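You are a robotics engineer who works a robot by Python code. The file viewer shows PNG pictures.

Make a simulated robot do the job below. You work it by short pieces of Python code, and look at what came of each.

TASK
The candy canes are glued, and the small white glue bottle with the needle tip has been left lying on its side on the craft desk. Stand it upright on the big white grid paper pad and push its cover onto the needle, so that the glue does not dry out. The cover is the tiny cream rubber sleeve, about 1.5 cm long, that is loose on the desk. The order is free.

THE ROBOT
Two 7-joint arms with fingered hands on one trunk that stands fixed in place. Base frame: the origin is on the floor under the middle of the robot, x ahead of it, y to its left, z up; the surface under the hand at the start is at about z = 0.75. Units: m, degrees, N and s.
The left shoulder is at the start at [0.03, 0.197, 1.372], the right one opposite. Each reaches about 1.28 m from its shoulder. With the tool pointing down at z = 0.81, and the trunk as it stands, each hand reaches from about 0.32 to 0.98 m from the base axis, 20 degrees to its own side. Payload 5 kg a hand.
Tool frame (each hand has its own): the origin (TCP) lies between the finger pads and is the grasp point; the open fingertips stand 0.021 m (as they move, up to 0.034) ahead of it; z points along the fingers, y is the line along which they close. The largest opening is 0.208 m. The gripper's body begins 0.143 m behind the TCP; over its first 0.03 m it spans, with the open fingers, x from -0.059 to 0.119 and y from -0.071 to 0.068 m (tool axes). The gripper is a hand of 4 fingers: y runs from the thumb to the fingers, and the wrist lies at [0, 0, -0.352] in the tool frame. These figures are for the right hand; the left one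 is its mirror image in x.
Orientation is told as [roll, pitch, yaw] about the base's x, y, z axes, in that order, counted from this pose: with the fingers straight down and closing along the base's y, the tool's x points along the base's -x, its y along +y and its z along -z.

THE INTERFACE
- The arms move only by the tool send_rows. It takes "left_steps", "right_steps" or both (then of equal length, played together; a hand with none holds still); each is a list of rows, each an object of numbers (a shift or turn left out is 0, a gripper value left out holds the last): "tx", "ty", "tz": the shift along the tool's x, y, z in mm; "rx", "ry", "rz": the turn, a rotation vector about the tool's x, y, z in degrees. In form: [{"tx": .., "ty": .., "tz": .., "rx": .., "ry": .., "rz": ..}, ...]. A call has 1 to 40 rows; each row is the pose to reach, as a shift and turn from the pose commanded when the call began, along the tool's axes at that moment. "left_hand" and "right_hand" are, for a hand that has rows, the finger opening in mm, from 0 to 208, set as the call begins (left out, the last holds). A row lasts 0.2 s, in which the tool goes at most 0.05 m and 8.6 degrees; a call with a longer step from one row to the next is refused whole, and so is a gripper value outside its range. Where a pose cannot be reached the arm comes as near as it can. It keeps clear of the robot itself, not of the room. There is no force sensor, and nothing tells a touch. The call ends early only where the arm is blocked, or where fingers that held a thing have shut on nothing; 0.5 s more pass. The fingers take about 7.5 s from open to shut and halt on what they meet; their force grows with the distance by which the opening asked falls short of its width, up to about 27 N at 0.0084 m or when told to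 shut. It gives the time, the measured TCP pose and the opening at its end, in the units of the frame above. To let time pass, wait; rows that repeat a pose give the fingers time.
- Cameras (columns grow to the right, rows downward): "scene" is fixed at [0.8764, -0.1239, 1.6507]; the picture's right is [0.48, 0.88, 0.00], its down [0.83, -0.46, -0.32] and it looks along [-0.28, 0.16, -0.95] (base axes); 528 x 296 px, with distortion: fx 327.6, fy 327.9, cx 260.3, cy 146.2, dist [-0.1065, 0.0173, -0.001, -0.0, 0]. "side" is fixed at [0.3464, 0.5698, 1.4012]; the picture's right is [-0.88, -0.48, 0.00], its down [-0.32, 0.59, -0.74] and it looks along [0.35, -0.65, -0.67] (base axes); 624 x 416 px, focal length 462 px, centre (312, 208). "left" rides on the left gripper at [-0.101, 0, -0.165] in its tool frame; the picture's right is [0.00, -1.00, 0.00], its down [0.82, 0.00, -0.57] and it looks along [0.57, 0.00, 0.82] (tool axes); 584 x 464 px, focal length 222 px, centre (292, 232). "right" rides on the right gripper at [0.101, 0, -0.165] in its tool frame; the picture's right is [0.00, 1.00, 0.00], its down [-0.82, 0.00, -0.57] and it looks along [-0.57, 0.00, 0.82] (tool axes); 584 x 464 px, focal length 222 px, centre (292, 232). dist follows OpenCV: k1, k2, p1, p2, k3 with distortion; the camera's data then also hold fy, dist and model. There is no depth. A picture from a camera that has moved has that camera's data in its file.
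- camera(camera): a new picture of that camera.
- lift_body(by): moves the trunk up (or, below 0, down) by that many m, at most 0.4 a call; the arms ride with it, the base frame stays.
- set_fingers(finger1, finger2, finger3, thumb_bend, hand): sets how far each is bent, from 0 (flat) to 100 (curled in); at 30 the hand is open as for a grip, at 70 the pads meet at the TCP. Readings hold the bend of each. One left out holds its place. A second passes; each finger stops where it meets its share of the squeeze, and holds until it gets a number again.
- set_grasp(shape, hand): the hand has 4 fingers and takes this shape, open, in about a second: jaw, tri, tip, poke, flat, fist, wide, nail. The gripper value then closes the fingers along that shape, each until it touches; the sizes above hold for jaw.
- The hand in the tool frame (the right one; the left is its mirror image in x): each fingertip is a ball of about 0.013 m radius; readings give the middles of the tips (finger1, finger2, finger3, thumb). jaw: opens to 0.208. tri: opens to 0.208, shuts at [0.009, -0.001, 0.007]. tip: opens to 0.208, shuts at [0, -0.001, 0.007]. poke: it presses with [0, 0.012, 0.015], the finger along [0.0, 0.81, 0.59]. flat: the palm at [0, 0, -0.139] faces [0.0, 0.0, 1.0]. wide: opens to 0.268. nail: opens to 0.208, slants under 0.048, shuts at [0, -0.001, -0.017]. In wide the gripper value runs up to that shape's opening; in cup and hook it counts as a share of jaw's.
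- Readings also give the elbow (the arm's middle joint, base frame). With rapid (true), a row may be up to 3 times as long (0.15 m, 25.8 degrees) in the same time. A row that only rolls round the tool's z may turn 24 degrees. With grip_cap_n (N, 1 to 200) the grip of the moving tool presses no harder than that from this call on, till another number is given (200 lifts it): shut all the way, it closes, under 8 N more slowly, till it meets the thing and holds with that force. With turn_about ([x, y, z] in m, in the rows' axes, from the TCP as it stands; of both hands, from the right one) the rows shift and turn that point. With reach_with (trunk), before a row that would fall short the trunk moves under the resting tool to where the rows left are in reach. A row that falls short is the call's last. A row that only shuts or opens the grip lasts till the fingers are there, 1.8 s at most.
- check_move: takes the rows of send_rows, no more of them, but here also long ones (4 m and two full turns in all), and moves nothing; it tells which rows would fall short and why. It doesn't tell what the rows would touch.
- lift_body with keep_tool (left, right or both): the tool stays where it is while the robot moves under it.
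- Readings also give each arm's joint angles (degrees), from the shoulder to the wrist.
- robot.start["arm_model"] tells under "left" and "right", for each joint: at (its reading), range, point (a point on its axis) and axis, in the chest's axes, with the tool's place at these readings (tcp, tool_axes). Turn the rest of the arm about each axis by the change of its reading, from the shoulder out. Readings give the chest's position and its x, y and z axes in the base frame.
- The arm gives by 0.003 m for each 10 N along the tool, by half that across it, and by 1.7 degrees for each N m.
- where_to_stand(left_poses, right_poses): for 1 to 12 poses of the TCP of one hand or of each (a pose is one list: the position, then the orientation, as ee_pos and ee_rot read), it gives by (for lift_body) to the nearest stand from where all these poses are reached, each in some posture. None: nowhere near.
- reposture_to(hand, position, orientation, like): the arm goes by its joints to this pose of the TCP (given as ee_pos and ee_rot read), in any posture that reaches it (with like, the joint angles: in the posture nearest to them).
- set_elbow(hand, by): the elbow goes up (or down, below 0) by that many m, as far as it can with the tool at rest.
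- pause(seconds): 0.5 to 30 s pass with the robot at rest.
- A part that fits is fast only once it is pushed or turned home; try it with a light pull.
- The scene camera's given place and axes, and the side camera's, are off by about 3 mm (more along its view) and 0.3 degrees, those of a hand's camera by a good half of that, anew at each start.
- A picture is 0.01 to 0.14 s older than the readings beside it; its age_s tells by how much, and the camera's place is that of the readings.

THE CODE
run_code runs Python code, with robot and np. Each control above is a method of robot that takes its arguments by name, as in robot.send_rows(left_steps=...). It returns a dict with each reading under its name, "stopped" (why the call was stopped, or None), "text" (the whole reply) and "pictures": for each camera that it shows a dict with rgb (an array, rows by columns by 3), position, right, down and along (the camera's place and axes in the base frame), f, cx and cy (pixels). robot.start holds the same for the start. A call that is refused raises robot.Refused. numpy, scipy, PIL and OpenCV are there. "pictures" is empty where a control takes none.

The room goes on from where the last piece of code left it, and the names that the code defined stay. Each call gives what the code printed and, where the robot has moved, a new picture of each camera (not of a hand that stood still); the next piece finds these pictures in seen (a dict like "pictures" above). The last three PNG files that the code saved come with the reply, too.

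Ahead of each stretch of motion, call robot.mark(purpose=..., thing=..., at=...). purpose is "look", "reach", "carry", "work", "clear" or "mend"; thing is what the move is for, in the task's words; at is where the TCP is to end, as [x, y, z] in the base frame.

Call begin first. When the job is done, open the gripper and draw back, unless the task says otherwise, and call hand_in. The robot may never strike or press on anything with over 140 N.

Request:
begin()

```text
The code runs in /workdir/runs/start0.
t: 0.0
left_ee_pos: [0.6952, 0.3318, 1.0034]
left_ee_rot: [0.0, 0.1, 0.0]
left_grip_width: 0.2079
left_shape: jaw
left_bend: [30.0, 30.0, 30.0, 30.0]
left_fingertips: [[-0.0378, 0.1174, 0.0078], [-0.0004, 0.1166, 0.0074], [0.0368, 0.1174, 0.0084], [0.0006, -0.1202, 0.0062]]
left_joint angles: [5.8, 41.0, -7.5, 97.2, -23.1, 40.1, 96.2]
left_elbow: [0.3746, 0.3493, 1.6717]
right_ee_pos: [0.5852, -0.2897, 0.9864]
right_ee_rot: [-0.1, 0.2, -0.1]
right_grip_width: 0.2077
right_shape: jaw
right_bend: [30.0, 30.0, 30.0, 30.0]
right_fingertips: [[0.0371, 0.1163, 0.0097], [0.0004, 0.1165, 0.0088], [-0.0359, 0.1161, 0.0083], [-0.001, -0.1188, 0.0065]]
right_joint angles: [13.7, 34.6, 4.5, 116.6, -44.0, 33.0, -62.0]
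right_elbow: [0.3262, -0.3903, 1.694]
trunk travel left (down, up): [-0.224, 0.266]
chest position: [0.006, -0.0006, 1.371]
chest axes: [[1.0, -0.0002, -0.0041], [0.0002, 1.0, -0.0001], [0.0041, 0.0001, 1.0]]
at 0 s; pictures: scene, right, left, side
```

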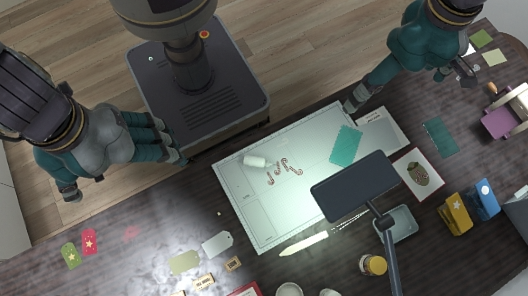

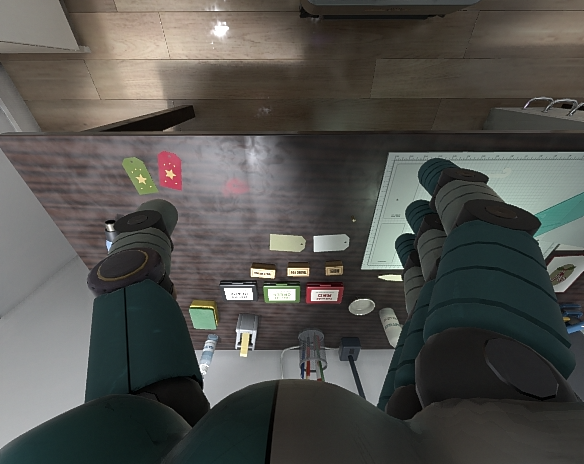

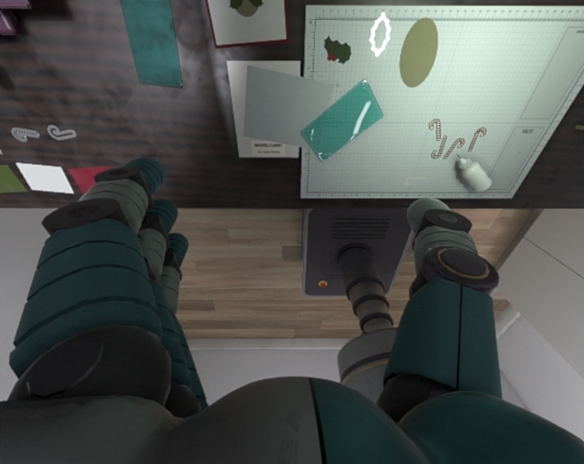

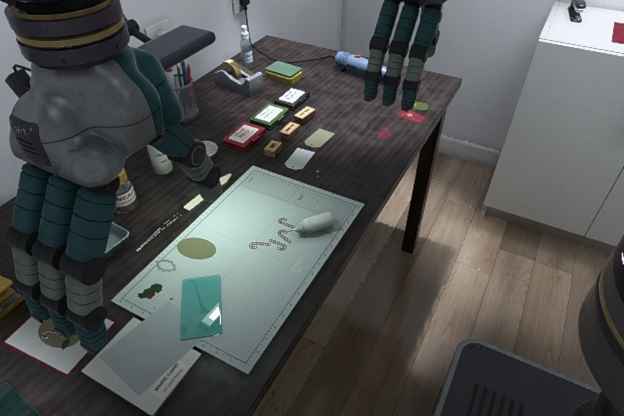

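```python
from PIL import Image
import cv2, json
S=robot.start
print(S.keys())
P=S['pictures']
for k,p in P.items():
    print(k,{a:(b if a!='rgb' else b.shape) for a,b in p.items()})
def crop(p,box,sc,name,interp=cv2.INTER_CUBIC):
    im=p['rgb'] if isinstance(p,dict) else p
    x0,y0,x1,y1=box
    c=cv2.resize(np.ascontiguousarray(im[y0:y1,x0:x1]),None,fx=sc,fy=sc,interpolation=interp)
    Image.fromarray(c.astype(np.uint8)).save(name)
crop(P['scene'],(190,130,320,250),8,'a.png')
crop(P['side'],(260,150,380,260),8,'b.png')
crop(P['right'],(310,180,410,270),10,'c.png')
print(S['arm_model'])
```

```text
dict_keys(['stopped', 'text', 't', 'left_ee_pos', 'left_ee_rot', 'left_grip_width', 'left_shape', 'left_bend', 'left_fingertips', 'left_joint angles', 'left_elbow', 'right_ee_pos', 'right_ee_rot', 'right_grip_width', 'right_shape', 'right_bend', 'right_fingertips', 'right_joint angles', 'right_elbow', 'trunk travel left (down, up)', 'chest position', 'chest axes', 'pictures', 'arm_model'])
scene {'position': array([ 0.8764, -0.1239,  1.6507]), 'right': array([0.4838, 0.8752, 0.    ]), 'down': array([ 0.8282, -0.4578, -0.3232]), 'along': array([-0.2829,  0.1564, -0.9463]), 'f': 327.6, 'cx': 260.3, 'cy': 146.2, 'fy': 327.9, 'dist': array([-0.1065,  0.0173, -0.001 , -0.    ,  0.    ]), 'model': 'radial', 'age_s': 0.016, 'rgb': (296, 528, 3)}
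right {'position': array([ 0.4834, -0.2912,  1.1512]), 'right': array([5.e-03, 1.e+00, 3.e-04]), 'down': array([ 0.8209, -0.0043,  0.571 ]), 'along': array([ 0.571 , -0.0027, -0.821 ]), 'f': 222.0, 'cx': 292.0, 'cy': 232.0, 'age_s': 0.037, 'rgb': (464, 584, 3)}
left {'position': array([0.7967, 0.3321, 1.1677]), 'right': array([ 0.004, -1.   , -0.   ]), 'down': array([-0.8192, -0.0033,  0.5734]), 'along': array([-0.5734, -0.0023, -0.8192]), 'f': 222.0, 'cx': 292.0, 'cy': 232.0, 'age_s': 0.046, 'rgb': (464, 584, 3)}
side {'position': array([0.3464, 0.5698, 1.4012]), 'right': array([-0.8793, -0.4762,  0.    ]), 'down': array([-0.3202,  0.5912, -0.7403]), 'along': array([ 0.3525, -0.6509, -0.6723]), 'f': 461.8, 'cx': 312.0, 'cy': 208.0, 'age_s': 0.031, 'rgb': (416, 624, 3)}
{'left': {'at': [5.78, 41.0, -7.55, 97.24, -23.13, 40.12, 96.2], 'range': [[-129.0, 129.0], [-84.0, 118.0], [-147.0, 147.0], [2.0, 147.0], [-164.0, 164.0], [-115.0, 115.0], [-172.0, 172.0]], 'point': [[0.025, 0.1357, -0.1654], [0.0243, 0.1968, 0.0018], [0.1176, 0.2428, 0.1007], [0.3669, 0.349, 0.3022], [0.49, 0.3527, 0.2206], [0.684, 0.3317, -0.0077], [0.6845, 0.3317, -0.0777]], 'axis': [[-0.0039, 0.3428, 0.9394], [-0.0993, 0.9346, -0.3415], [-0.65, -0.3208, -0.689], [-0.1974, 0.9467, -0.2546], [-0.6461, 0.0697, 0.7601], [0.1082, 0.9941, 0.0008], [-0.0072, 0.0, 1.0]], 'slides': [False, False, False, False, False, False, False], 'tcp': [0.6866, 0.3318, -0.3598], 'tool_axes': [[-1.0, 0.0002, -0.0072], [0.0002, 1.0, 0.0], [0.0072, 0.0, -1.0]]}, 'right': {'at': [13.74, 34.56, 4.5, 116.55, -43.96, 33.04, -61.95], 'range': [[-129.0, 129.0], [-84.0, 118.0], [-147.0, 147.0], [2.0, 147.0], [-164.0, 164.0], [-115.0, 115.0], [-172.0, 172.0]], 'point': [[0.025, -0.1359, -0.1654], [0.0243, -0.197, 0.0018], [0.103, -0.2557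, 0.1065], [0.3218, -0.3891, 0.3264], [0.4275, -0.3671, 0.2256], [0.5738, -0.2901, -0.0251], [0.5743, -0.29, -0.0951]], 'axis': [[0.0039, 0.343, -0.9393], [0.2361, 0.9125, 0.3341], [0.548, -0.409, 0.7297], [0.1725, 0.9088, 0.3799], [0.4872, 0.2565, -0.8348], [-0.4701, 0.8826, -0.0032], [0.0072, 0.0002, -1.0]], 'slides': [False, False, False, False, False, False, False], 'tcp': [0.5764, -0.29, -0.3772], 'tool_axes': [[-1.0, 0.0001, -0.0072], [0.0001, 1.0, 0.0002], [0.0072, 0.0002, -1.0]]}}
at 0 s; pictures: a.png, b.png, c.png
```

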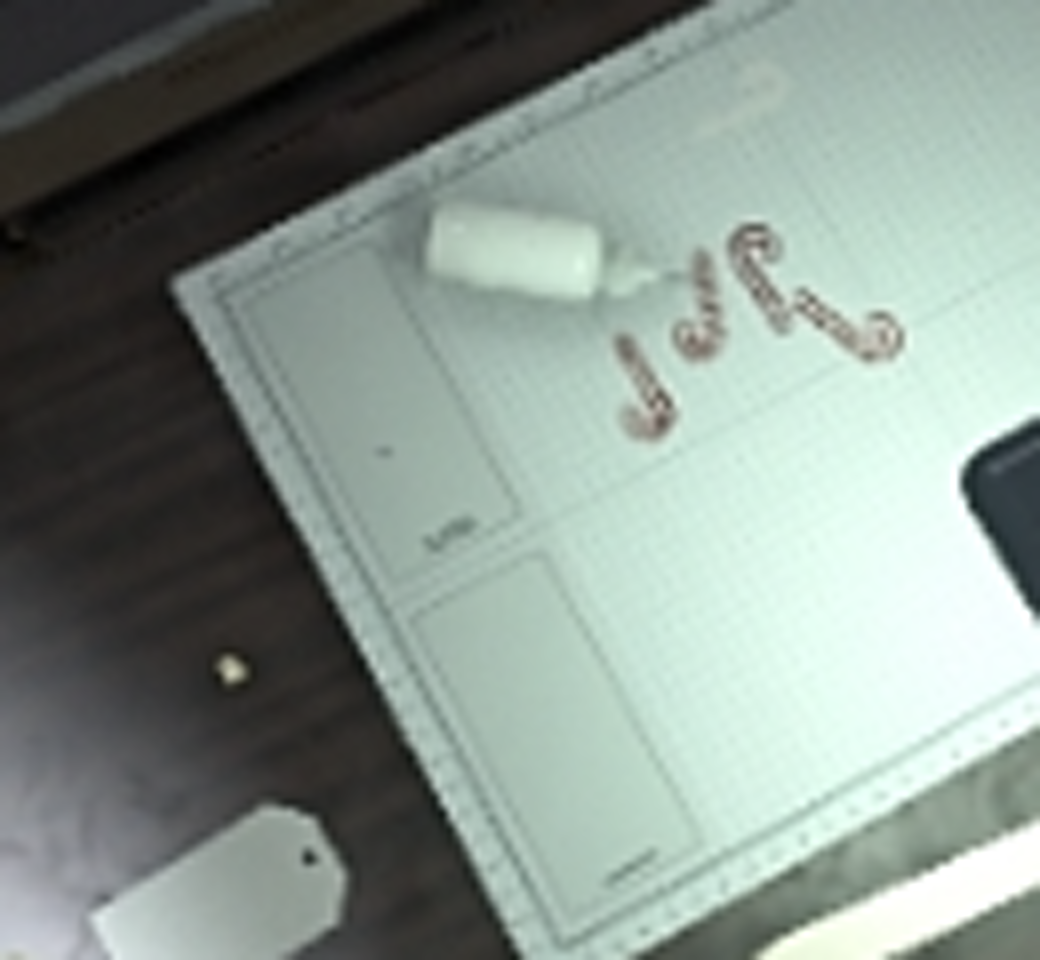

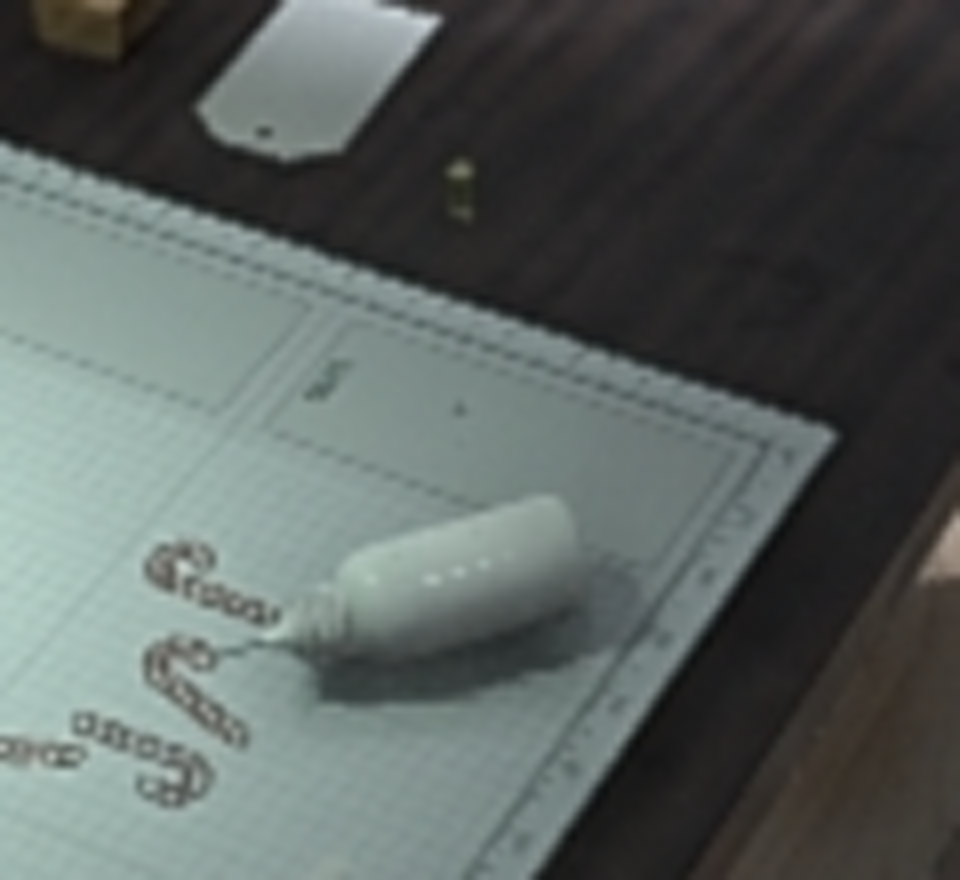

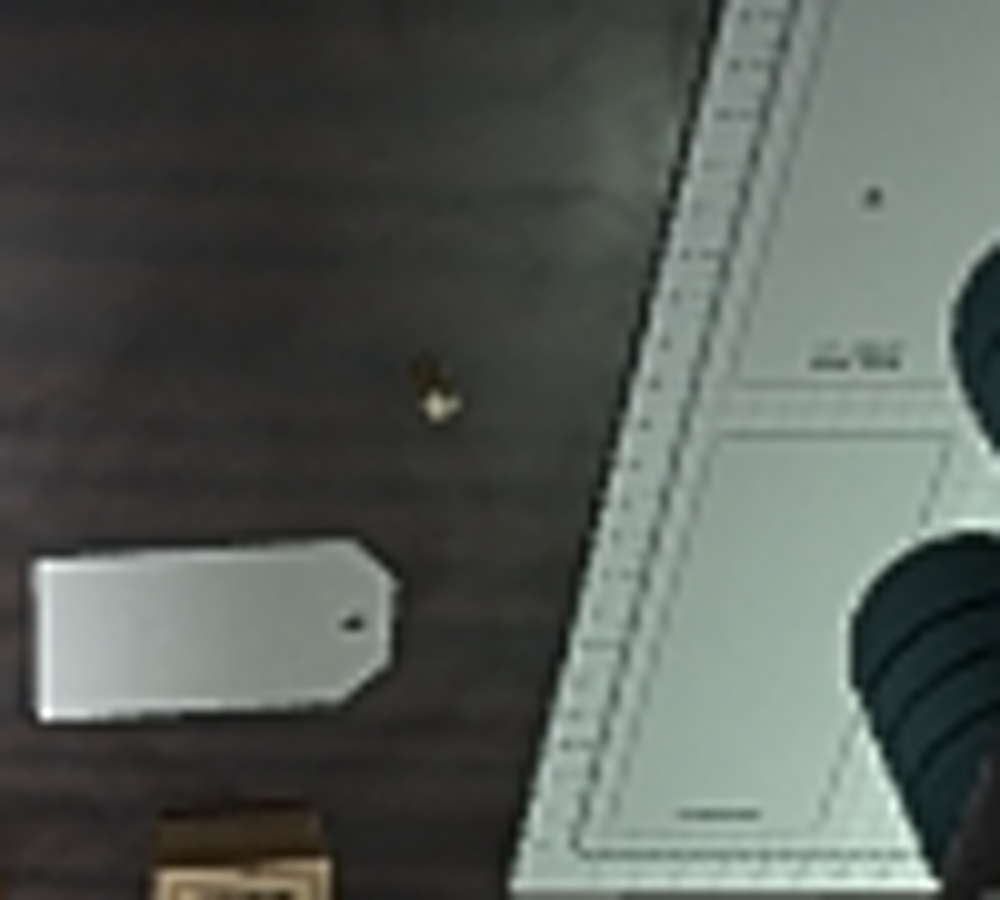

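```python
from scipy.spatial.transform import Rotation as Rot
def avg(cam,n=8):
    ps=[robot.camera(camera=cam)['pictures'][cam] for _ in range(n)]
    p=dict(ps[-1]); p['rgb']=np.mean([q['rgb'].astype(np.float32) for q in ps],0); 
    p['sd']=np.std([q['rgb'].astype(np.float32) for q in ps],0).mean()
    return p
def ray(p,u,v):
    fx=p['f'];fy=p.get('fy',fx)
    if 'dist' in p:
        K=np.array([[fx,0,p['cx']],[0,fy,p['cy']],[0,0,1.]])
        x,y=cv2.undistortPoints(np.array([[[u,v]]],float),K,np.array(p['dist'],float))[0,0]
    else: x=(u-p['cx'])/fx;y=(v-p['cy'])/fy
    d=p['right']*x+p['down']*y+p['along']
    return np.array(p['position']),d/np.linalg.norm(d)
def proj(p,X):
    X=np.atleast_2d(np.array(X,float))-p['position']
    z=X@p['along'];x=X@p['right']/z;y=X@p['down']/z
    if 'dist' in p:
        k1,k2,p1,p2,k3=p['dist'];r2=x*x+y*y;g=1+k1*r2+k2*r2*r2+k3*r2**3
        x,y=x*g+2*p1*x*y+p2*(r2+2*x*x),y*g+p1*(r2+2*y*y)+2*p2*x*y
    return np.stack([p['cx']+p['f']*x,p['cy']+p.get('fy',p['f'])*y],1).squeeze()
def onz(p,u,v,z):
    o,d=ray(p,u,v);return o+d*(z-o[2])/d[2]
def tri(obs):
    A=np.zeros((3,3));b=np.zeros(3)
    for p,u,v in obs:
        o,d=ray(p,u,v);M=np.eye(3)-np.outer(d,d);A+=M;b+=M@o
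    X=np.linalg.solve(A,b)
    return X,[np.round(proj(p,X)-[u,v],2) for p,u,v in obs]
def crop(p,box,sc,name,gamma=1.0,grid=0,interp=cv2.INTER_CUBIC,pts=None):
    im=p['rgb'] if isinstance(p,dict) else p
    x0,y0,x1,y1=box
    c=np.ascontiguousarray(im[y0:y1,x0:x1]).astype(np.float32)
    c=255*(np.clip(c,0,255)/255)**gamma
    c=np.clip(cv2.resize(c,None,fx=sc,fy=sc,interpolation=interp),0,255).astype(np.uint8)
    if grid:
        for x in range((x0//grid+1)*grid,x1,grid):
            X=int((x-x0+.5)*sc);cv2.line(c,(X,0),(X,8),(255,255,0),1);cv2.putText(c,str(x),(X-12,20),0,0.4,(255,255,0),1)
        for y in range((y0//grid+1)*grid,y1,grid):
            Y=int((y-y0+.5)*sc);cv2.line(c,(0,Y),(8,Y),(255,255,0),1);cv2.putText(c,str(y),(10,Y+4),0,0.4,(255,255,0),1)
    if pts is not None:
        for u,v in np.atleast_2d(pts):
            cv2.drawMarker(c,(int((u-x0+.5)*sc),int((v-y0+.5)*sc)),(255,0,0),cv2.MARKER_CROSS,8,1)
    if name: Image.fromarray(c).save(name)
    return c
A0={k:avg(k) for k in ['scene','side','left','right']}
print({k:v['sd'] for k,v in A0.items()})
a=crop(A0['side'],(305,160,330,185),20,None,0.6,5)
b=crop(A0['right'],(341,206,366,231),20,None,0.6,5)
c=crop(A0['scene'],(206,200,231,225),20,None,0.6,5)
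Image.fromarray(np.hstack([a,b,c])).save('a.png')
crop(A0['left'],(420,105,584,215),8,'b.png',0.8,10)
crop(A0['side'],(0,0,624,416),2,'c.png',0.7,50)
```

```text
{'scene': np.float32(0.69665617), 'side': np.float32(0.69020855), 'left': np.float32(3.0708709), 'right': np.float32(4.1396704)}
at 0 s; pictures: a.png, b.png, c.png
```

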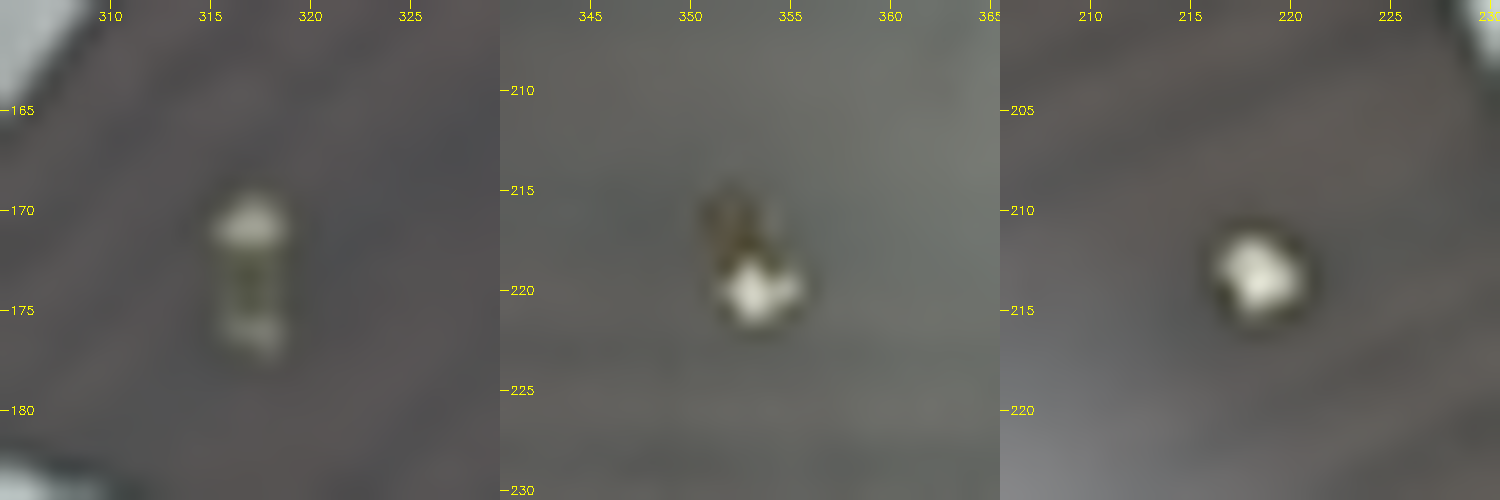

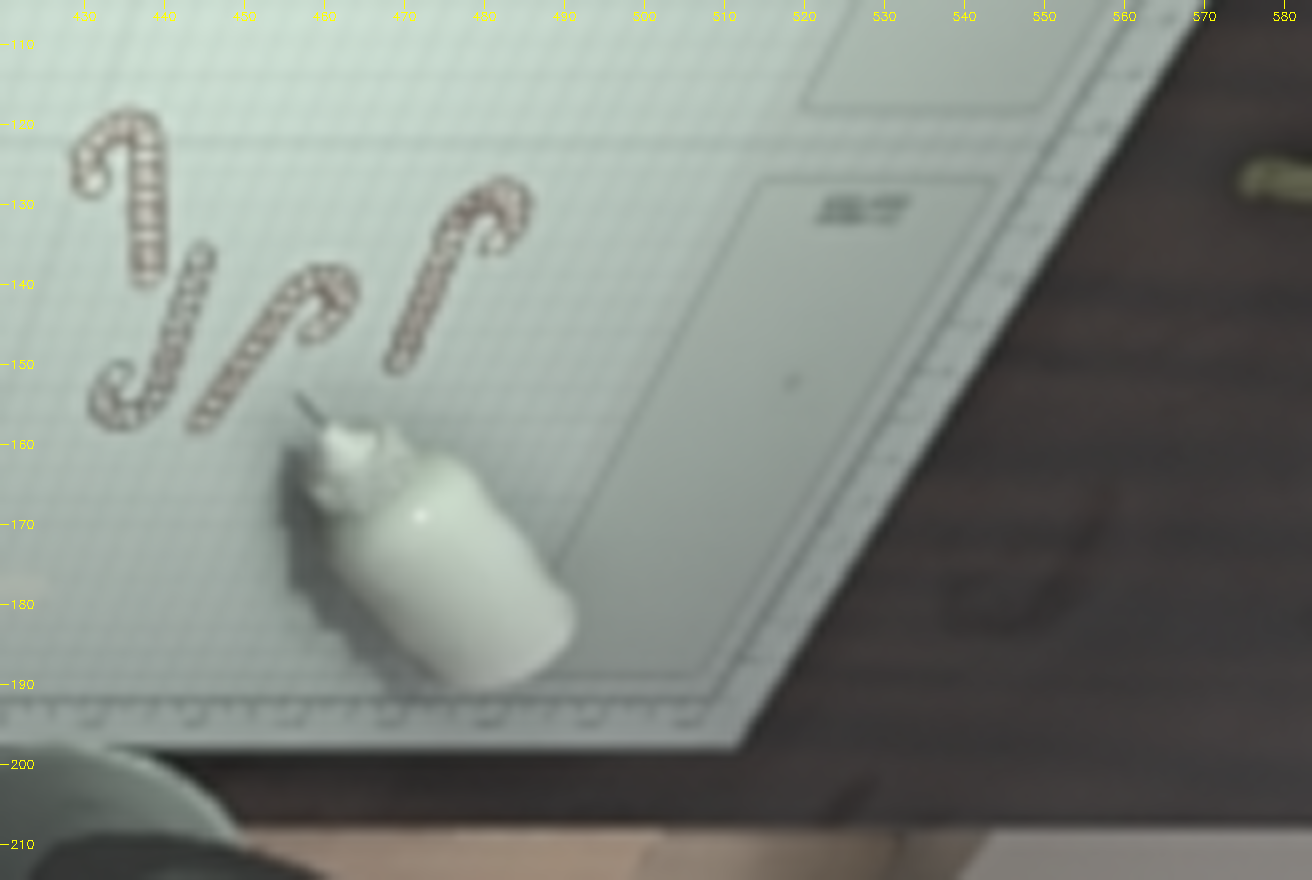

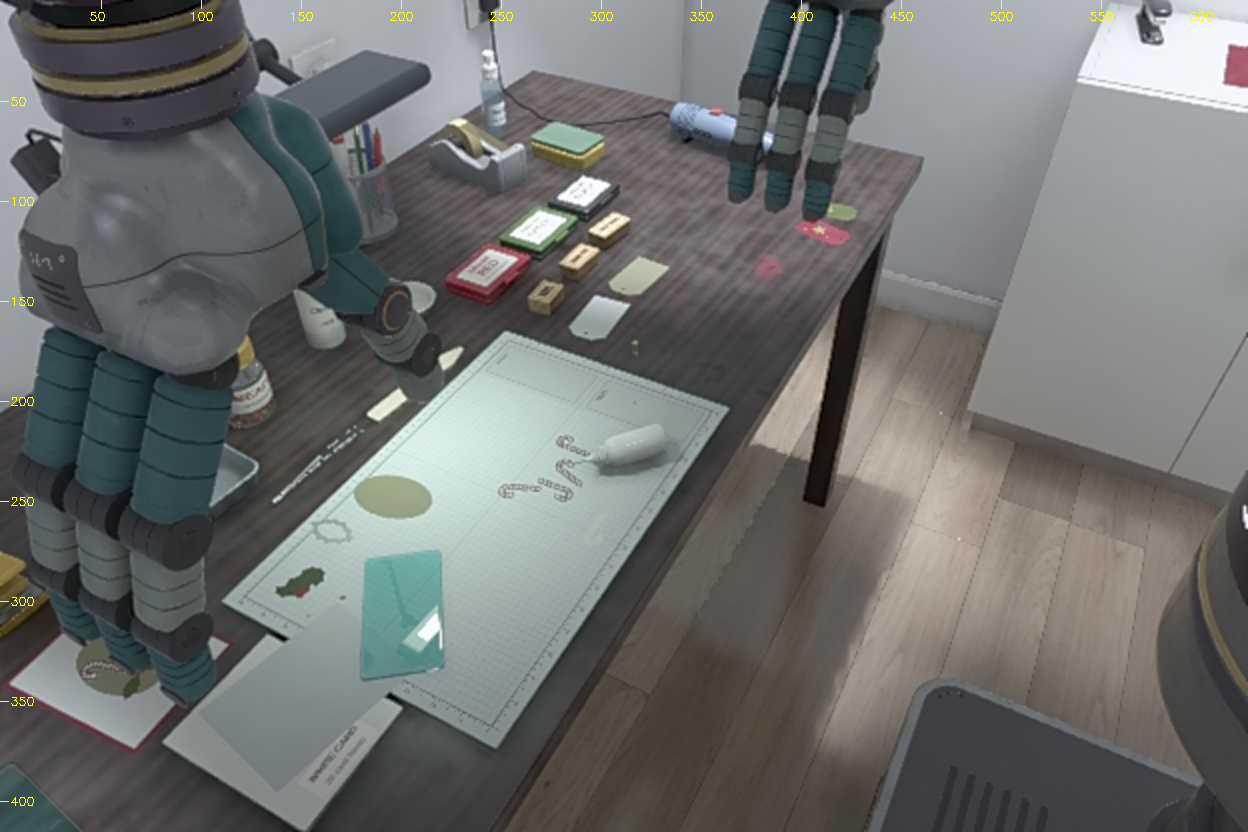

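```python
sc,sd,L,Rr=A0['scene'],A0['side'],A0['left'],A0['right']
print('cover top',tri([(sc,218.5,213.5),(sd,317.1,170.7),(Rr,353.4,220.0)]))
print('pad near right',tri([(sc,210.8,165.0),(sd,364.6,203.8),(Rr,387.5,152),(L,511.8,198)]))
print('dot',tri([(sc,237.6,186),(sd,317,200.7),(Rr,396.8,199.2),(L,518.5,152.3)]))
print('needle tip',tri([(sc,275.5,164.5),(sd,287,231.2),(L,456.5,153.8)]))
crop(sc,(200,90,450,296),5,'a.png',0.8,10)
crop(sd,(275,200,345,245),18,'b.png',1,5)
crop(sc,(235,145,290,180),22,'c.png',1.4,5)
```

```text
cover top (array([ 0.72661719, -0.16606047,  0.76224165]), [array([1.2 , 0.46]), array([2.03, 0.2 ]), array([-0.19,  0.86])])
pad near right (array([ 0.59215818, -0.12440876,  0.75176318]), [array([1.09, 0.63]), array([1.62, 0.26]), array([-0.22,  0.5 ]), array([0.57, 0.42])])
dot (array([ 0.68384681, -0.08449014,  0.752114  ]), [array([1.65, 0.74]), array([1.99, 0.55]), array([-0.43,  0.51]), array([0.98, 0.73])])
needle tip (array([0.68493908, 0.03680516, 0.76627069]), [array([1.96, 0.9 ]), array([2.32, 0.86]), array([1.8 , 0.56])])
at 0 s; pictures: a.png, b.png, c.png
```

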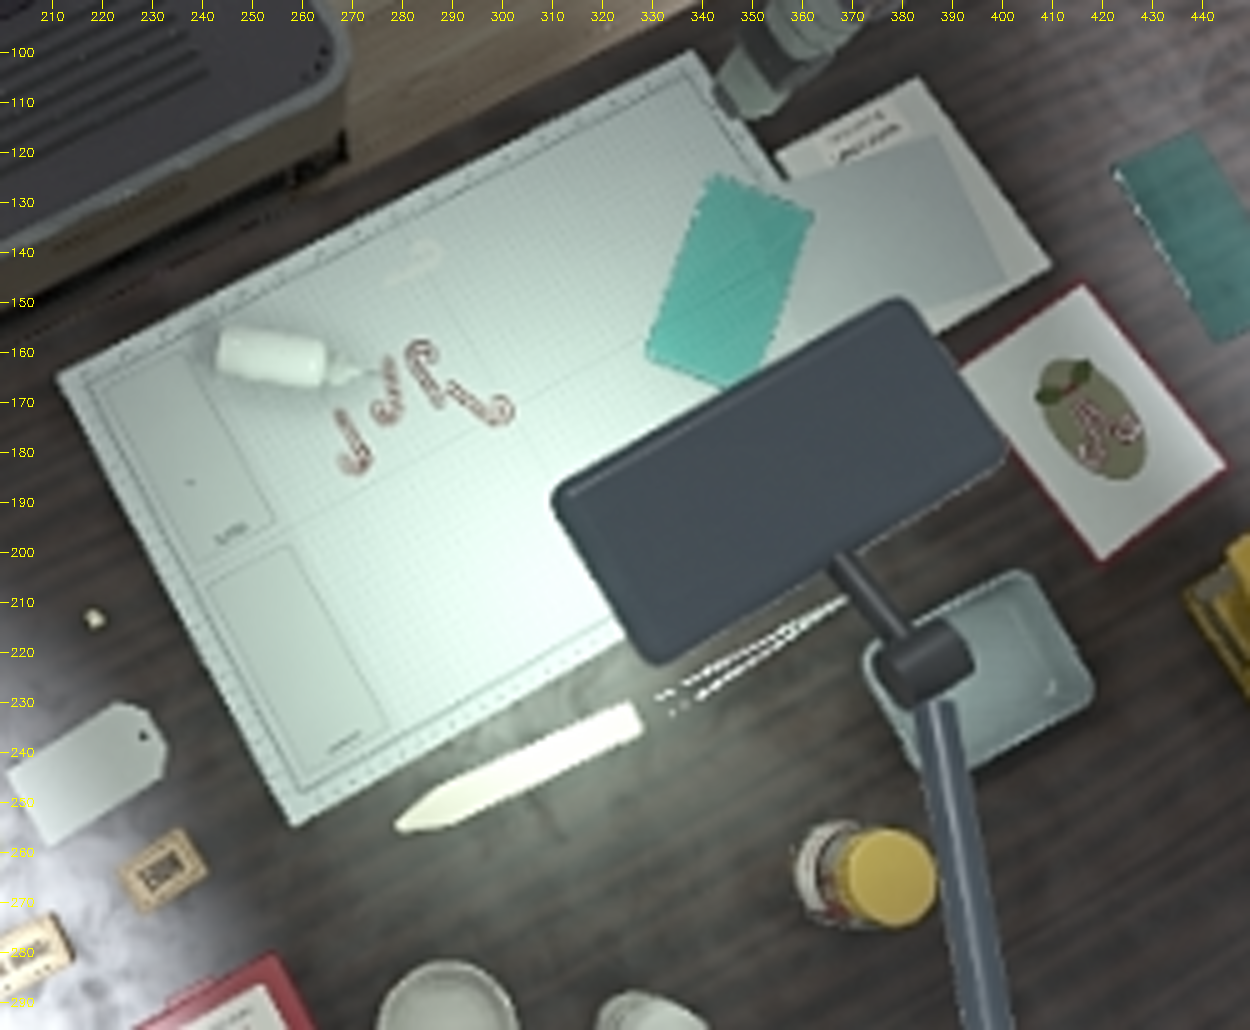

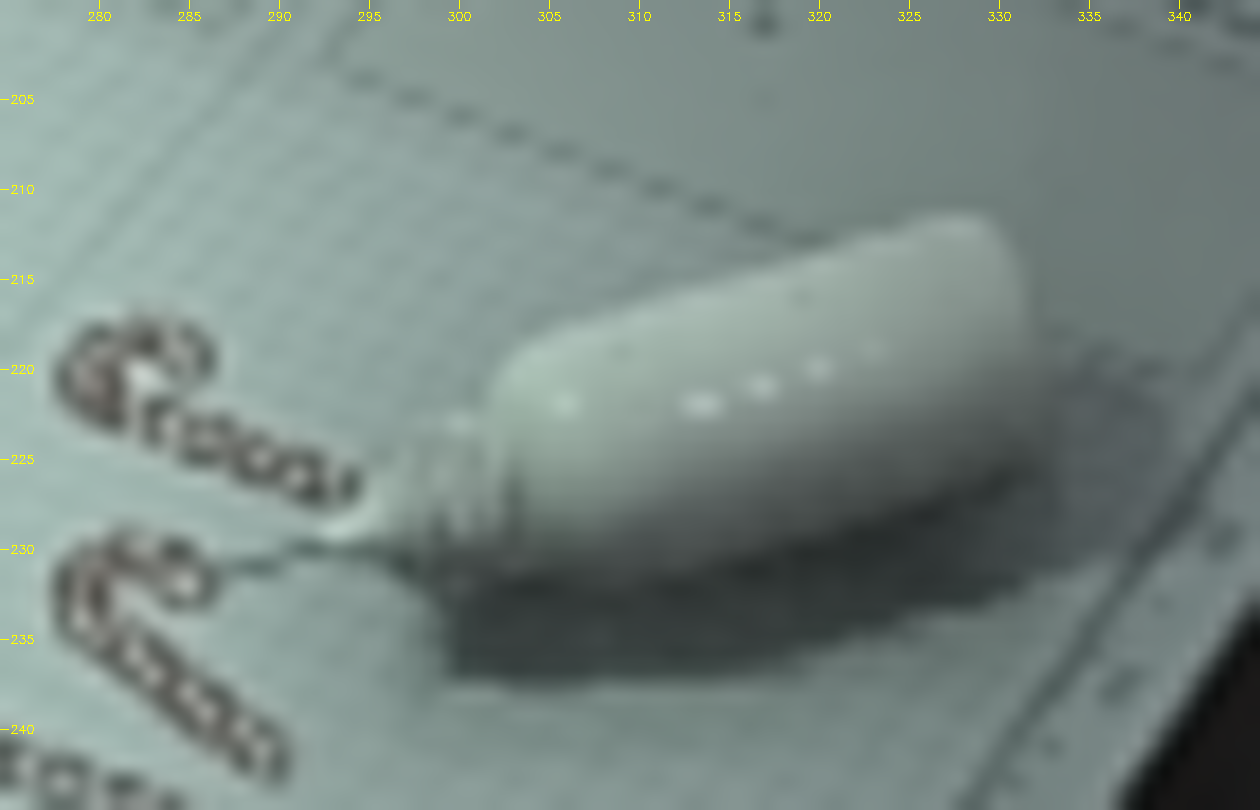

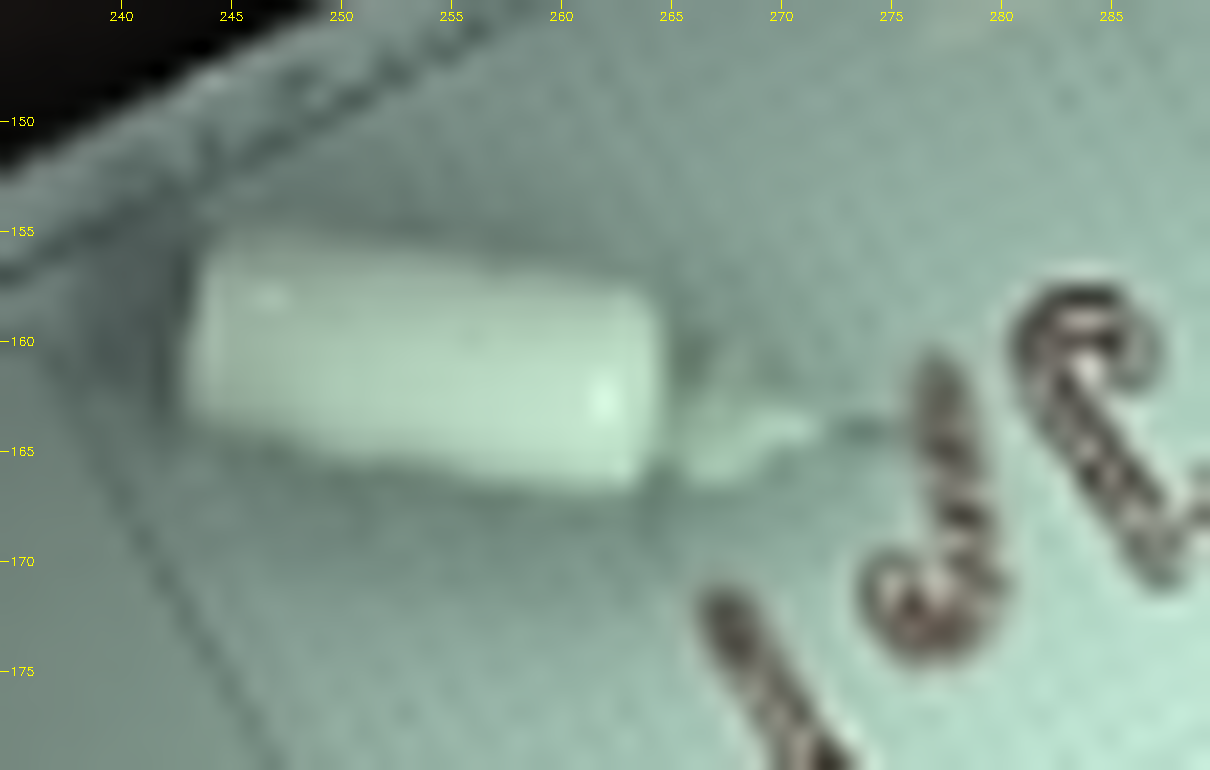

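```python
print('lamp nr',tri([(sc,311,188),(sd,214,35)]))
print('lamp fr',tri([(sc,330,222),(sd,183,26)]))
zl=tri([(sc,311,188),(sd,214,35)])[0][2]
for uv in [(310,188),(330,223),(380,149),(402,180),(383,222)]: print(onz(sc,*uv,zl).round(3))
for nm,uv in dict(bottom=(243.3,159.5),shoulder=(264.5,162.3),cap=(268.5,163.3),cone=(271.6,163.8),tip=(275.7,164.3),e1=(253,155.8),e2=(251.7,165.5)).items(): print(nm,onz(sc,uv[0]+1.6,uv[1]+.7,0.766).round(4))
for nm,uv in dict(bottom=(331.3,218.3),shoulder=(302.5,226.5),cone=(292.5,229.7),tip=(286.5,231.3)).items(): print(nm,onz(sd,uv[0]+2,uv[1]+.55,0.766).round(4))
for uv in [(210.8,165),(258,255),(338,100)]: print('pad',onz(sc,uv[0]+1.6,uv[1]+.7,0.752).round(3))
for uv in [(267.5,172),(271,184),(277,161),(277,174),(284,158),(300,174),(329,160),(343,124)]: print('cane',onz(sc,uv[0]+1.6,uv[1]+.7,0.752).round(3))
crop(Rr,(0,0,584,464),2,'a.png',0.7,50)
crop(L,(0,0,584,464),2,'b.png',0.7,50)
crop(sc,(0,0,528,296),3,'c.png',0.7,50)
```

```text
lamp nr (array([0.82382918, 0.00561957, 1.11319353]), [array([2.01, 0.73]), array([ 2.28, -0.03])])
lamp fr (array([0.88721778, 0.00344327, 1.11483748]), [array([2.42, 0.78]), array([2.56, 0.18])])
[0.82  0.002 1.113]
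[0.886 0.    1.113]
[0.822 0.146 1.113]
[0.886 0.147 1.113]
[0.928 0.077 1.113]
bottom [ 0.6274 -0.0357  0.766 ]
shoulder [0.6633 0.0125 0.766 ]
cap [0.6713 0.0209 0.766 ]
cone [0.6768 0.0278 0.766 ]
tip [0.6836 0.0371 0.766 ]
e1 [ 0.631  -0.0066  0.766 ]
e2 [ 0.6541 -0.0234  0.766 ]
bottom [ 0.6268 -0.0371  0.766 ]
shoulder [0.6659 0.0106 0.766 ]
cone [0.6787 0.0276 0.766 ]
tip [0.6867 0.0369 0.766 ]
pad [ 0.593 -0.123  0.752]
pad [ 0.873 -0.124  0.752]
pad [0.597 0.309 0.752]
cane [0.689 0.008 0.752]
cane [ 0.724 -0.     0.752]
cane [0.674 0.048 0.752]
cane [0.707 0.029 0.752]
cane [0.676 0.07  0.752]
cane [0.738 0.086 0.752]
cane [0.744 0.18  0.752]
cane [0.67  0.278 0.752]
at 0 s; pictures: a.png, b.png, c.png
```

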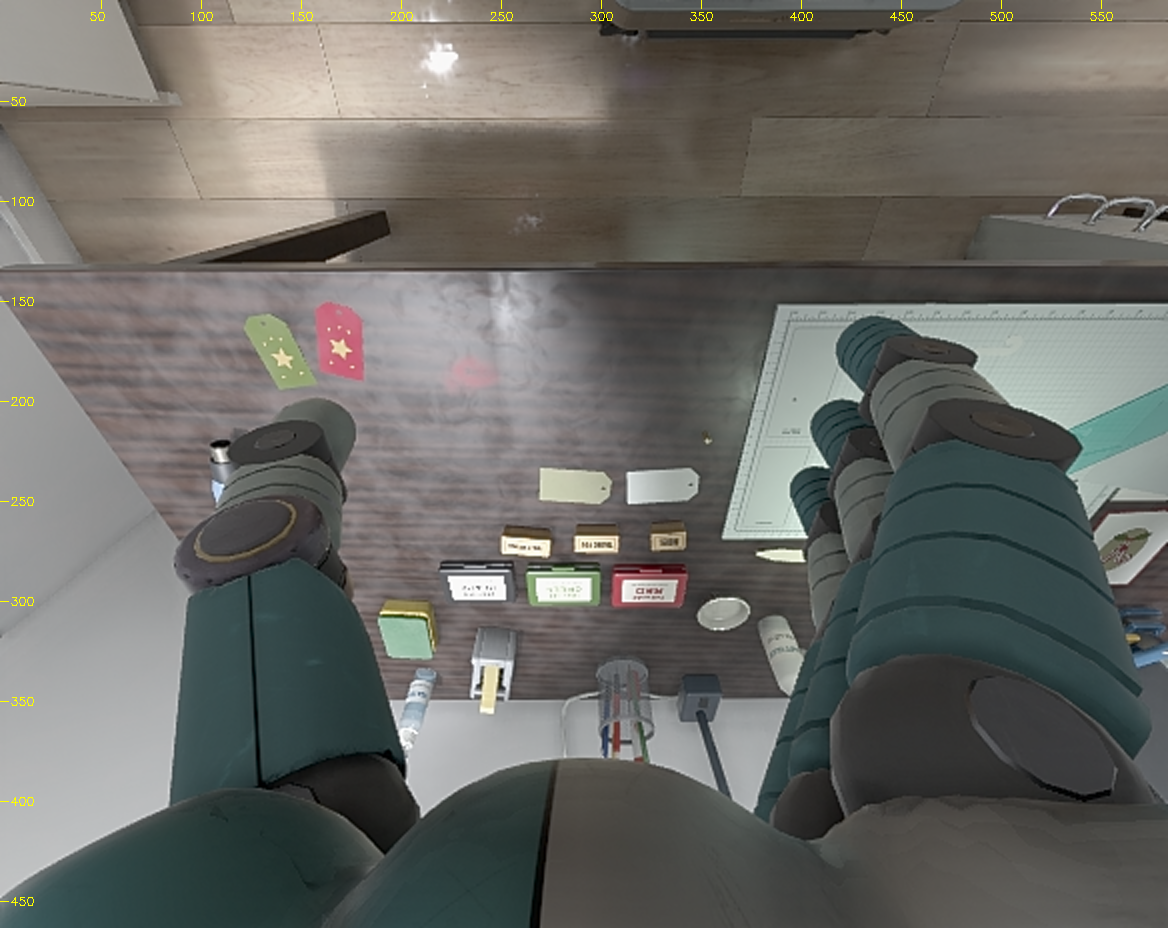

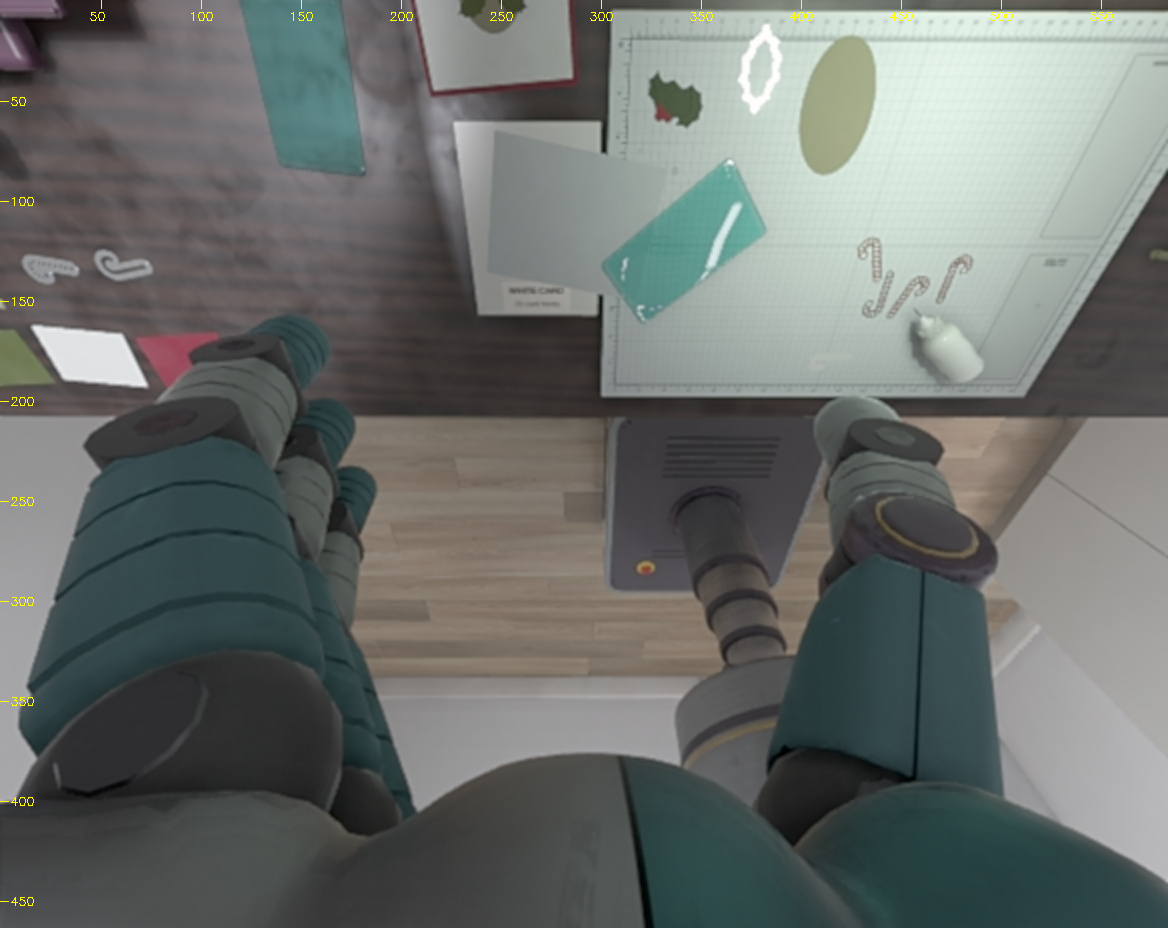

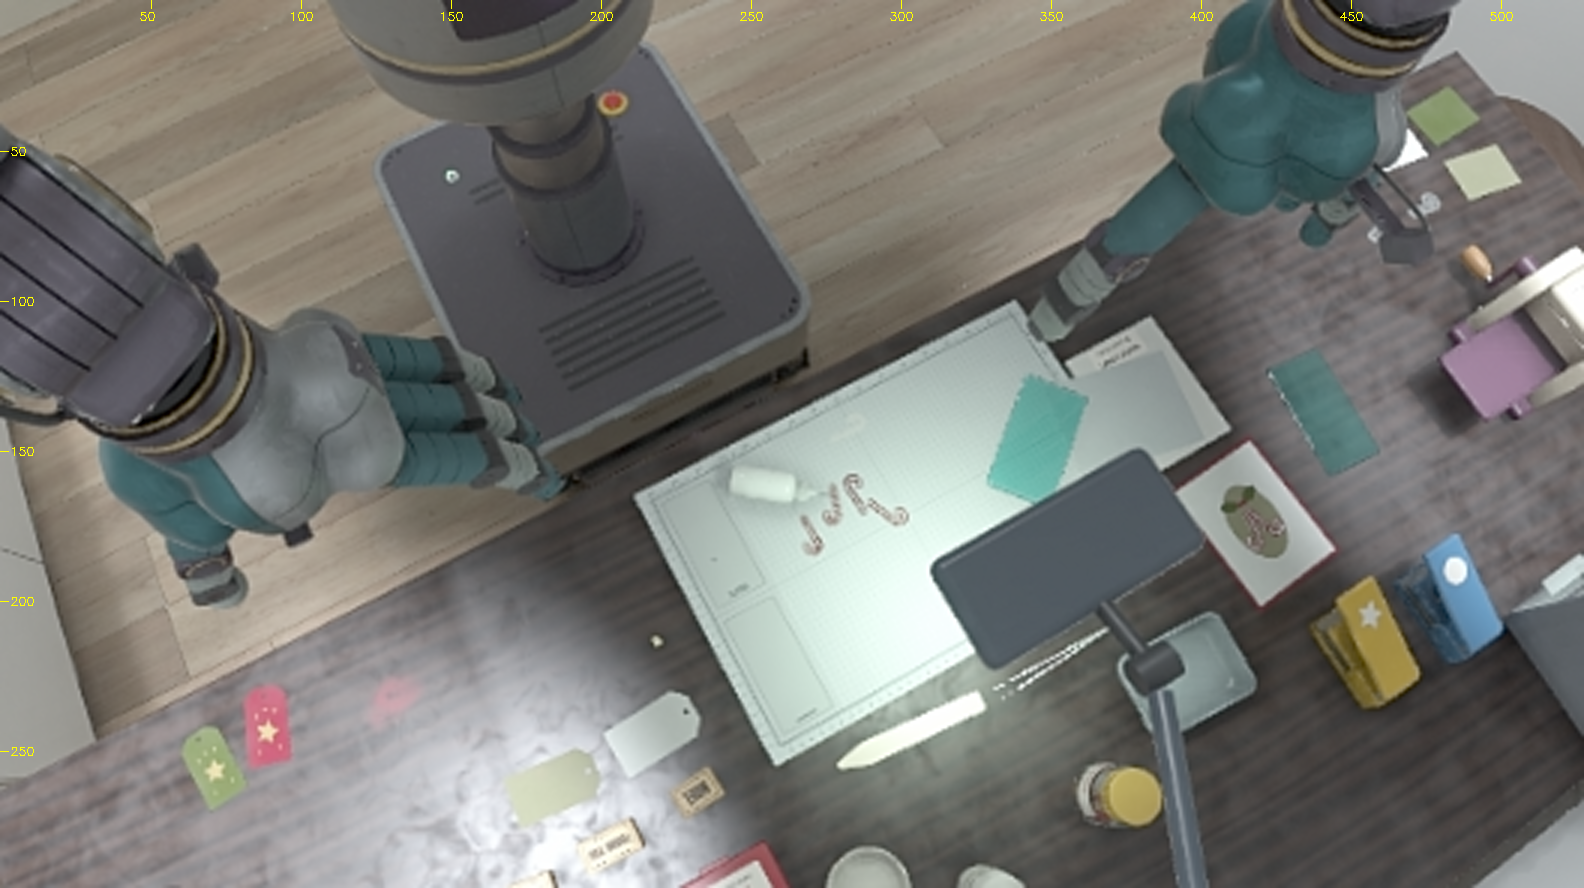

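```python
from scipy.spatial.transform import Slerp
R0=np.diag([-1.,1,-1])
def R_of(rpy): return Rot.from_euler('xyz',rpy,degrees=True).as_matrix()@R0
def rpy_of(R): return Rot.from_matrix(R@R0.T).as_euler('xyz',degrees=True)
def Rax(ax,deg): ax=np.array(ax,float);return Rot.from_rotvec(ax/np.linalg.norm(ax)*np.radians(deg)).as_matrix()
last=dict(S)
def pose(h,r=None):
    r=r or last
    return np.array(r[h+'_ee_pos'],float),R_of(r[h+'_ee_rot'])
def rows(p0,Rs,poses):
    out=[]
    for p,R in poses:
        t=Rs.T@(p-p0)*1000;rv=Rot.from_matrix(Rs.T@R).as_rotvec(degrees=True)
        out.append(dict(tx=float(t[0]),ty=float(t[1]),tz=float(t[2]),rx=float(rv[0]),ry=float(rv[1]),rz=float(rv[2])))
    return out
Z=np.array([0,0,1.])
az=51.7;a=np.array([np.cos(np.radians(az)),np.sin(np.radians(az)),0])
B0=np.array([0.627,-0.0364,0.7665])
th=20
Rg=Rax(Z,az)@Rax([0,1,0],th)@R0
print(Rg.round(3),rpy_of(Rg))
pg=B0+0.044*a-Rg[:,2]*0.007
pl,Rl=pose('left');pr,Rrr=pose('right')
for azp in (-45,-60,-75):
    Rp=Rax(Z,azp)@Rax([0,1,0],th-90)@R0
    pp=np.array([0.655,-0.045,0.752+0.044])-Rp[:,2]*0.007
    mid=Slerp([0,1],Rot.from_matrix([Rg,Rp]))(0.5).as_matrix()
    print(azp,Rot.from_matrix(Rg.T@Rp).magnitude()*57.3,mid.round(2))
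    r=robot.check_move(left_steps=rows(pl,Rl,[(pg+Z*0.06,Rg),(pg,Rg),(pg+Z*0.04,Rg),((pg+pp)/2+Z*0.12,mid),(pp+Z*0.03,Rp),(pp,Rp)]))
    print(r['text'])
for yaw in (90,105):
    Rc=Rax(Z,yaw)@Rax([0,1,0],-15)@R0
    print(Rc.round(2))
    pc=np.array([0.7266,-0.166,0.77])
    r=robot.check_move(right_steps=rows(pr,Rrr,[(pc+Z*0.05,Rc),(pc,Rc),(pc+Z*0.11,Rc),(np.array([0.655,-0.045,0.88]),Rc),(np.array([0.655,-0.045,0.85]),Rc)]))
    print(r['text'])
print(r.keys())
```

```text
[[-0.582 -0.785 -0.212]
 [-0.737  0.62  -0.268]
 [ 0.342  0.    -0.94 ]] [ 0.  20.  51.7]
-45 123.9498850328103 [[-0.9  -0.05  0.44]
 [-0.2   0.93 -0.3 ]
 [-0.39 -0.36 -0.85]]
every row is in reach
left fingertips at the last pose, as now bent (base frame): [[0.746, 0.028, 0.832], [0.737, 0.037, 0.797], [0.728, 0.046, 0.762], [0.568, -0.129, 0.798]]
-60 133.23546349741673 [[-0.92  0.07  0.39]
 [-0.11  0.91 -0.41]
 [-0.38 -0.42 -0.82]]
every row is in reach
left fingertips at the last pose, as now bent (base frame): [[0.762, 0.002, 0.832], [0.756, 0.013, 0.797], [0.749, 0.024, 0.762], [0.549, -0.104, 0.797]]
-75 143.02739543256695 [[-0.93  0.18  0.33]
 [-0.02  0.86 -0.51]
 [-0.37 -0.48 -0.8 ]]
every row is in reach
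left fingertips at the last pose, as now bent (base frame): [[0.77, -0.028, 0.832], [0.767, -0.016, 0.797], [0.764, -0.003, 0.762], [0.538, -0.075, 0.797]]
[[-0.   -1.    0.  ]
 [-0.97  0.    0.26]
 [-0.26  0.   -0.97]]
every row is in reach
right fingertips at the last pose, as now bent (base frame): [[0.537, -0.078, 0.834], [0.537, -0.043, 0.843], [0.537, -0.007, 0.853], [0.772, -0.043, 0.847]]
[[ 0.25 -0.97 -0.07]
 [-0.93 -0.26  0.25]
 [-0.26  0.   -0.97]]
every row is in reach
right fingertips at the last pose, as now bent (base frame): [[0.55, -0.107, 0.834], [0.541, -0.073, 0.843], [0.531, -0.038, 0.853], [0.768, -0.012, 0.847]]
dict_keys(['stopped', 'text', 'every row is in reach', 'right fingertips at the last pose, as now bent (base frame)', 'pictures'])
at 0 s; pictures: scene, side
```

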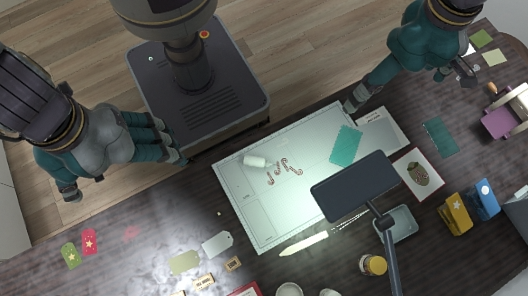

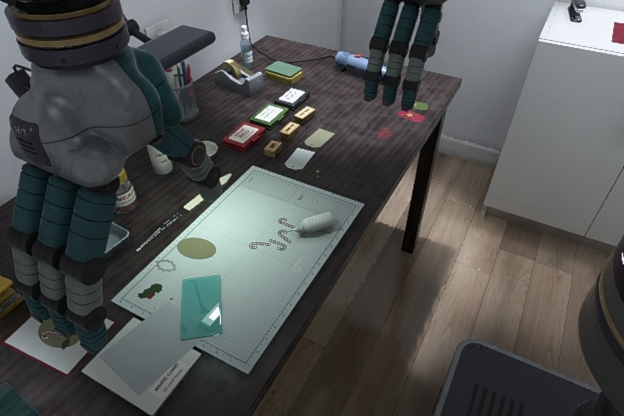

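```python
def show(r,hs=('left','right')):
    print('t',r.get('t'),'stopped',r['stopped'])
    for h in hs:
        for k in ('_ee_pos','_ee_rot','_grip_width','_bend','_fingertips','_joint angles','_elbow'):
            if h+k in r: print(h+k,r[h+k])
def ease(t): return 0.5-0.5*np.cos(np.pi*t)
def bez(ctrl,s):
    c=[np.array(x,float) for x in ctrl]
    while len(c)>1: c=[(1-s)*c[i]+s*c[i+1] for i in range(len(c)-1)]
    return c[0]
def curve(ctrl,Ra,Rb,n,r0=0,r1=1):
    sl=Slerp([0,1],Rot.from_matrix([Ra,Rb]));out=[]
    for i in range(1,n+1):
        t=i/n
        out.append((bez(ctrl,ease(t)),sl(float(ease(np.clip((t-r0)/(r1-r0),0,1)))).as_matrix()))
    return out
def spheres(h):
    s=1 if h=='right' else -1
    return [([s*0.101,0,-0.165],0.025),([0,0,-0.18],0.085),([0,0,-0.23],0.07),([0,0,-0.28],0.055),([0,0,-0.352],0.055),([s*0.037,0.16,-0.03],0.02),([-s*0.037,0.16,-0.03],0.02),([0,-0.12,0],0.02)]
def lampclear(h,poses):
    lo=np.array([0.818,0,1.09]);hi=np.array([0.95,0.15,1.125]);out=[]
    for p,R in poses:
        out.append(min(np.linalg.norm((c:=p+R@np.array(x))-np.clip(c,lo,hi))-rad for x,rad in spheres(h)))
    return np.round(out,3)
pre=pg+Z*0.06
robot.mark(purpose='reach',thing='glue bottle',at=[float(x) for x in pg])
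r=robot.set_grasp(shape='tip',hand='left');last.update(r);show(r,['left'])
pl,Rl=pose('left')
path=curve([pl,pl+np.array([-0.05,-0.15,-0.02]),pre+np.array([-0.01,0,0.08]),pre],Rl,Rg,24,0,0.95)
print(lampclear('left',path),lampclear('left',curve([pre,pg],Rg,Rg,5)))
print(robot.check_move(left_steps=rows(pl,Rl,path))['text'])
```

```text
t 0.9 stopped None
left_ee_pos [0.6949, 0.3315, 1.0037]
left_ee_rot [0.0, 0.1, 0.0]
left_grip_width 0.208
left_bend [1.0, 30.0, 1.0, 22.0]
left_fingertips [[-0.037, 0.1627, -0.017], [-0.0004, 0.1166, 0.0074], [0.0368, 0.1625, -0.0177], [0.0006, -0.1202, 0.0062]]
left_joint angles [5.7, 41.0, -7.6, 97.2, -23.1, 40.2, 96.3]
left_elbow [0.3746, 0.3493, 1.6717]
[0.141 0.137 0.13  0.122 0.111 0.099 0.087 0.075 0.065 0.053 0.041 0.034
 0.035 0.044 0.05  0.05  0.051 0.049 0.048 0.048 0.046 0.043 0.041 0.041] [0.039 0.034 0.033 0.033 0.033]
every row is in reach
left fingertips at the last pose, as now bent (base frame): [[0.553, 0.133, 0.838], [0.561, 0.071, 0.826], [0.51, 0.078, 0.863], [0.748, -0.076, 0.829]]
at 1 s; pictures: scene, side
```

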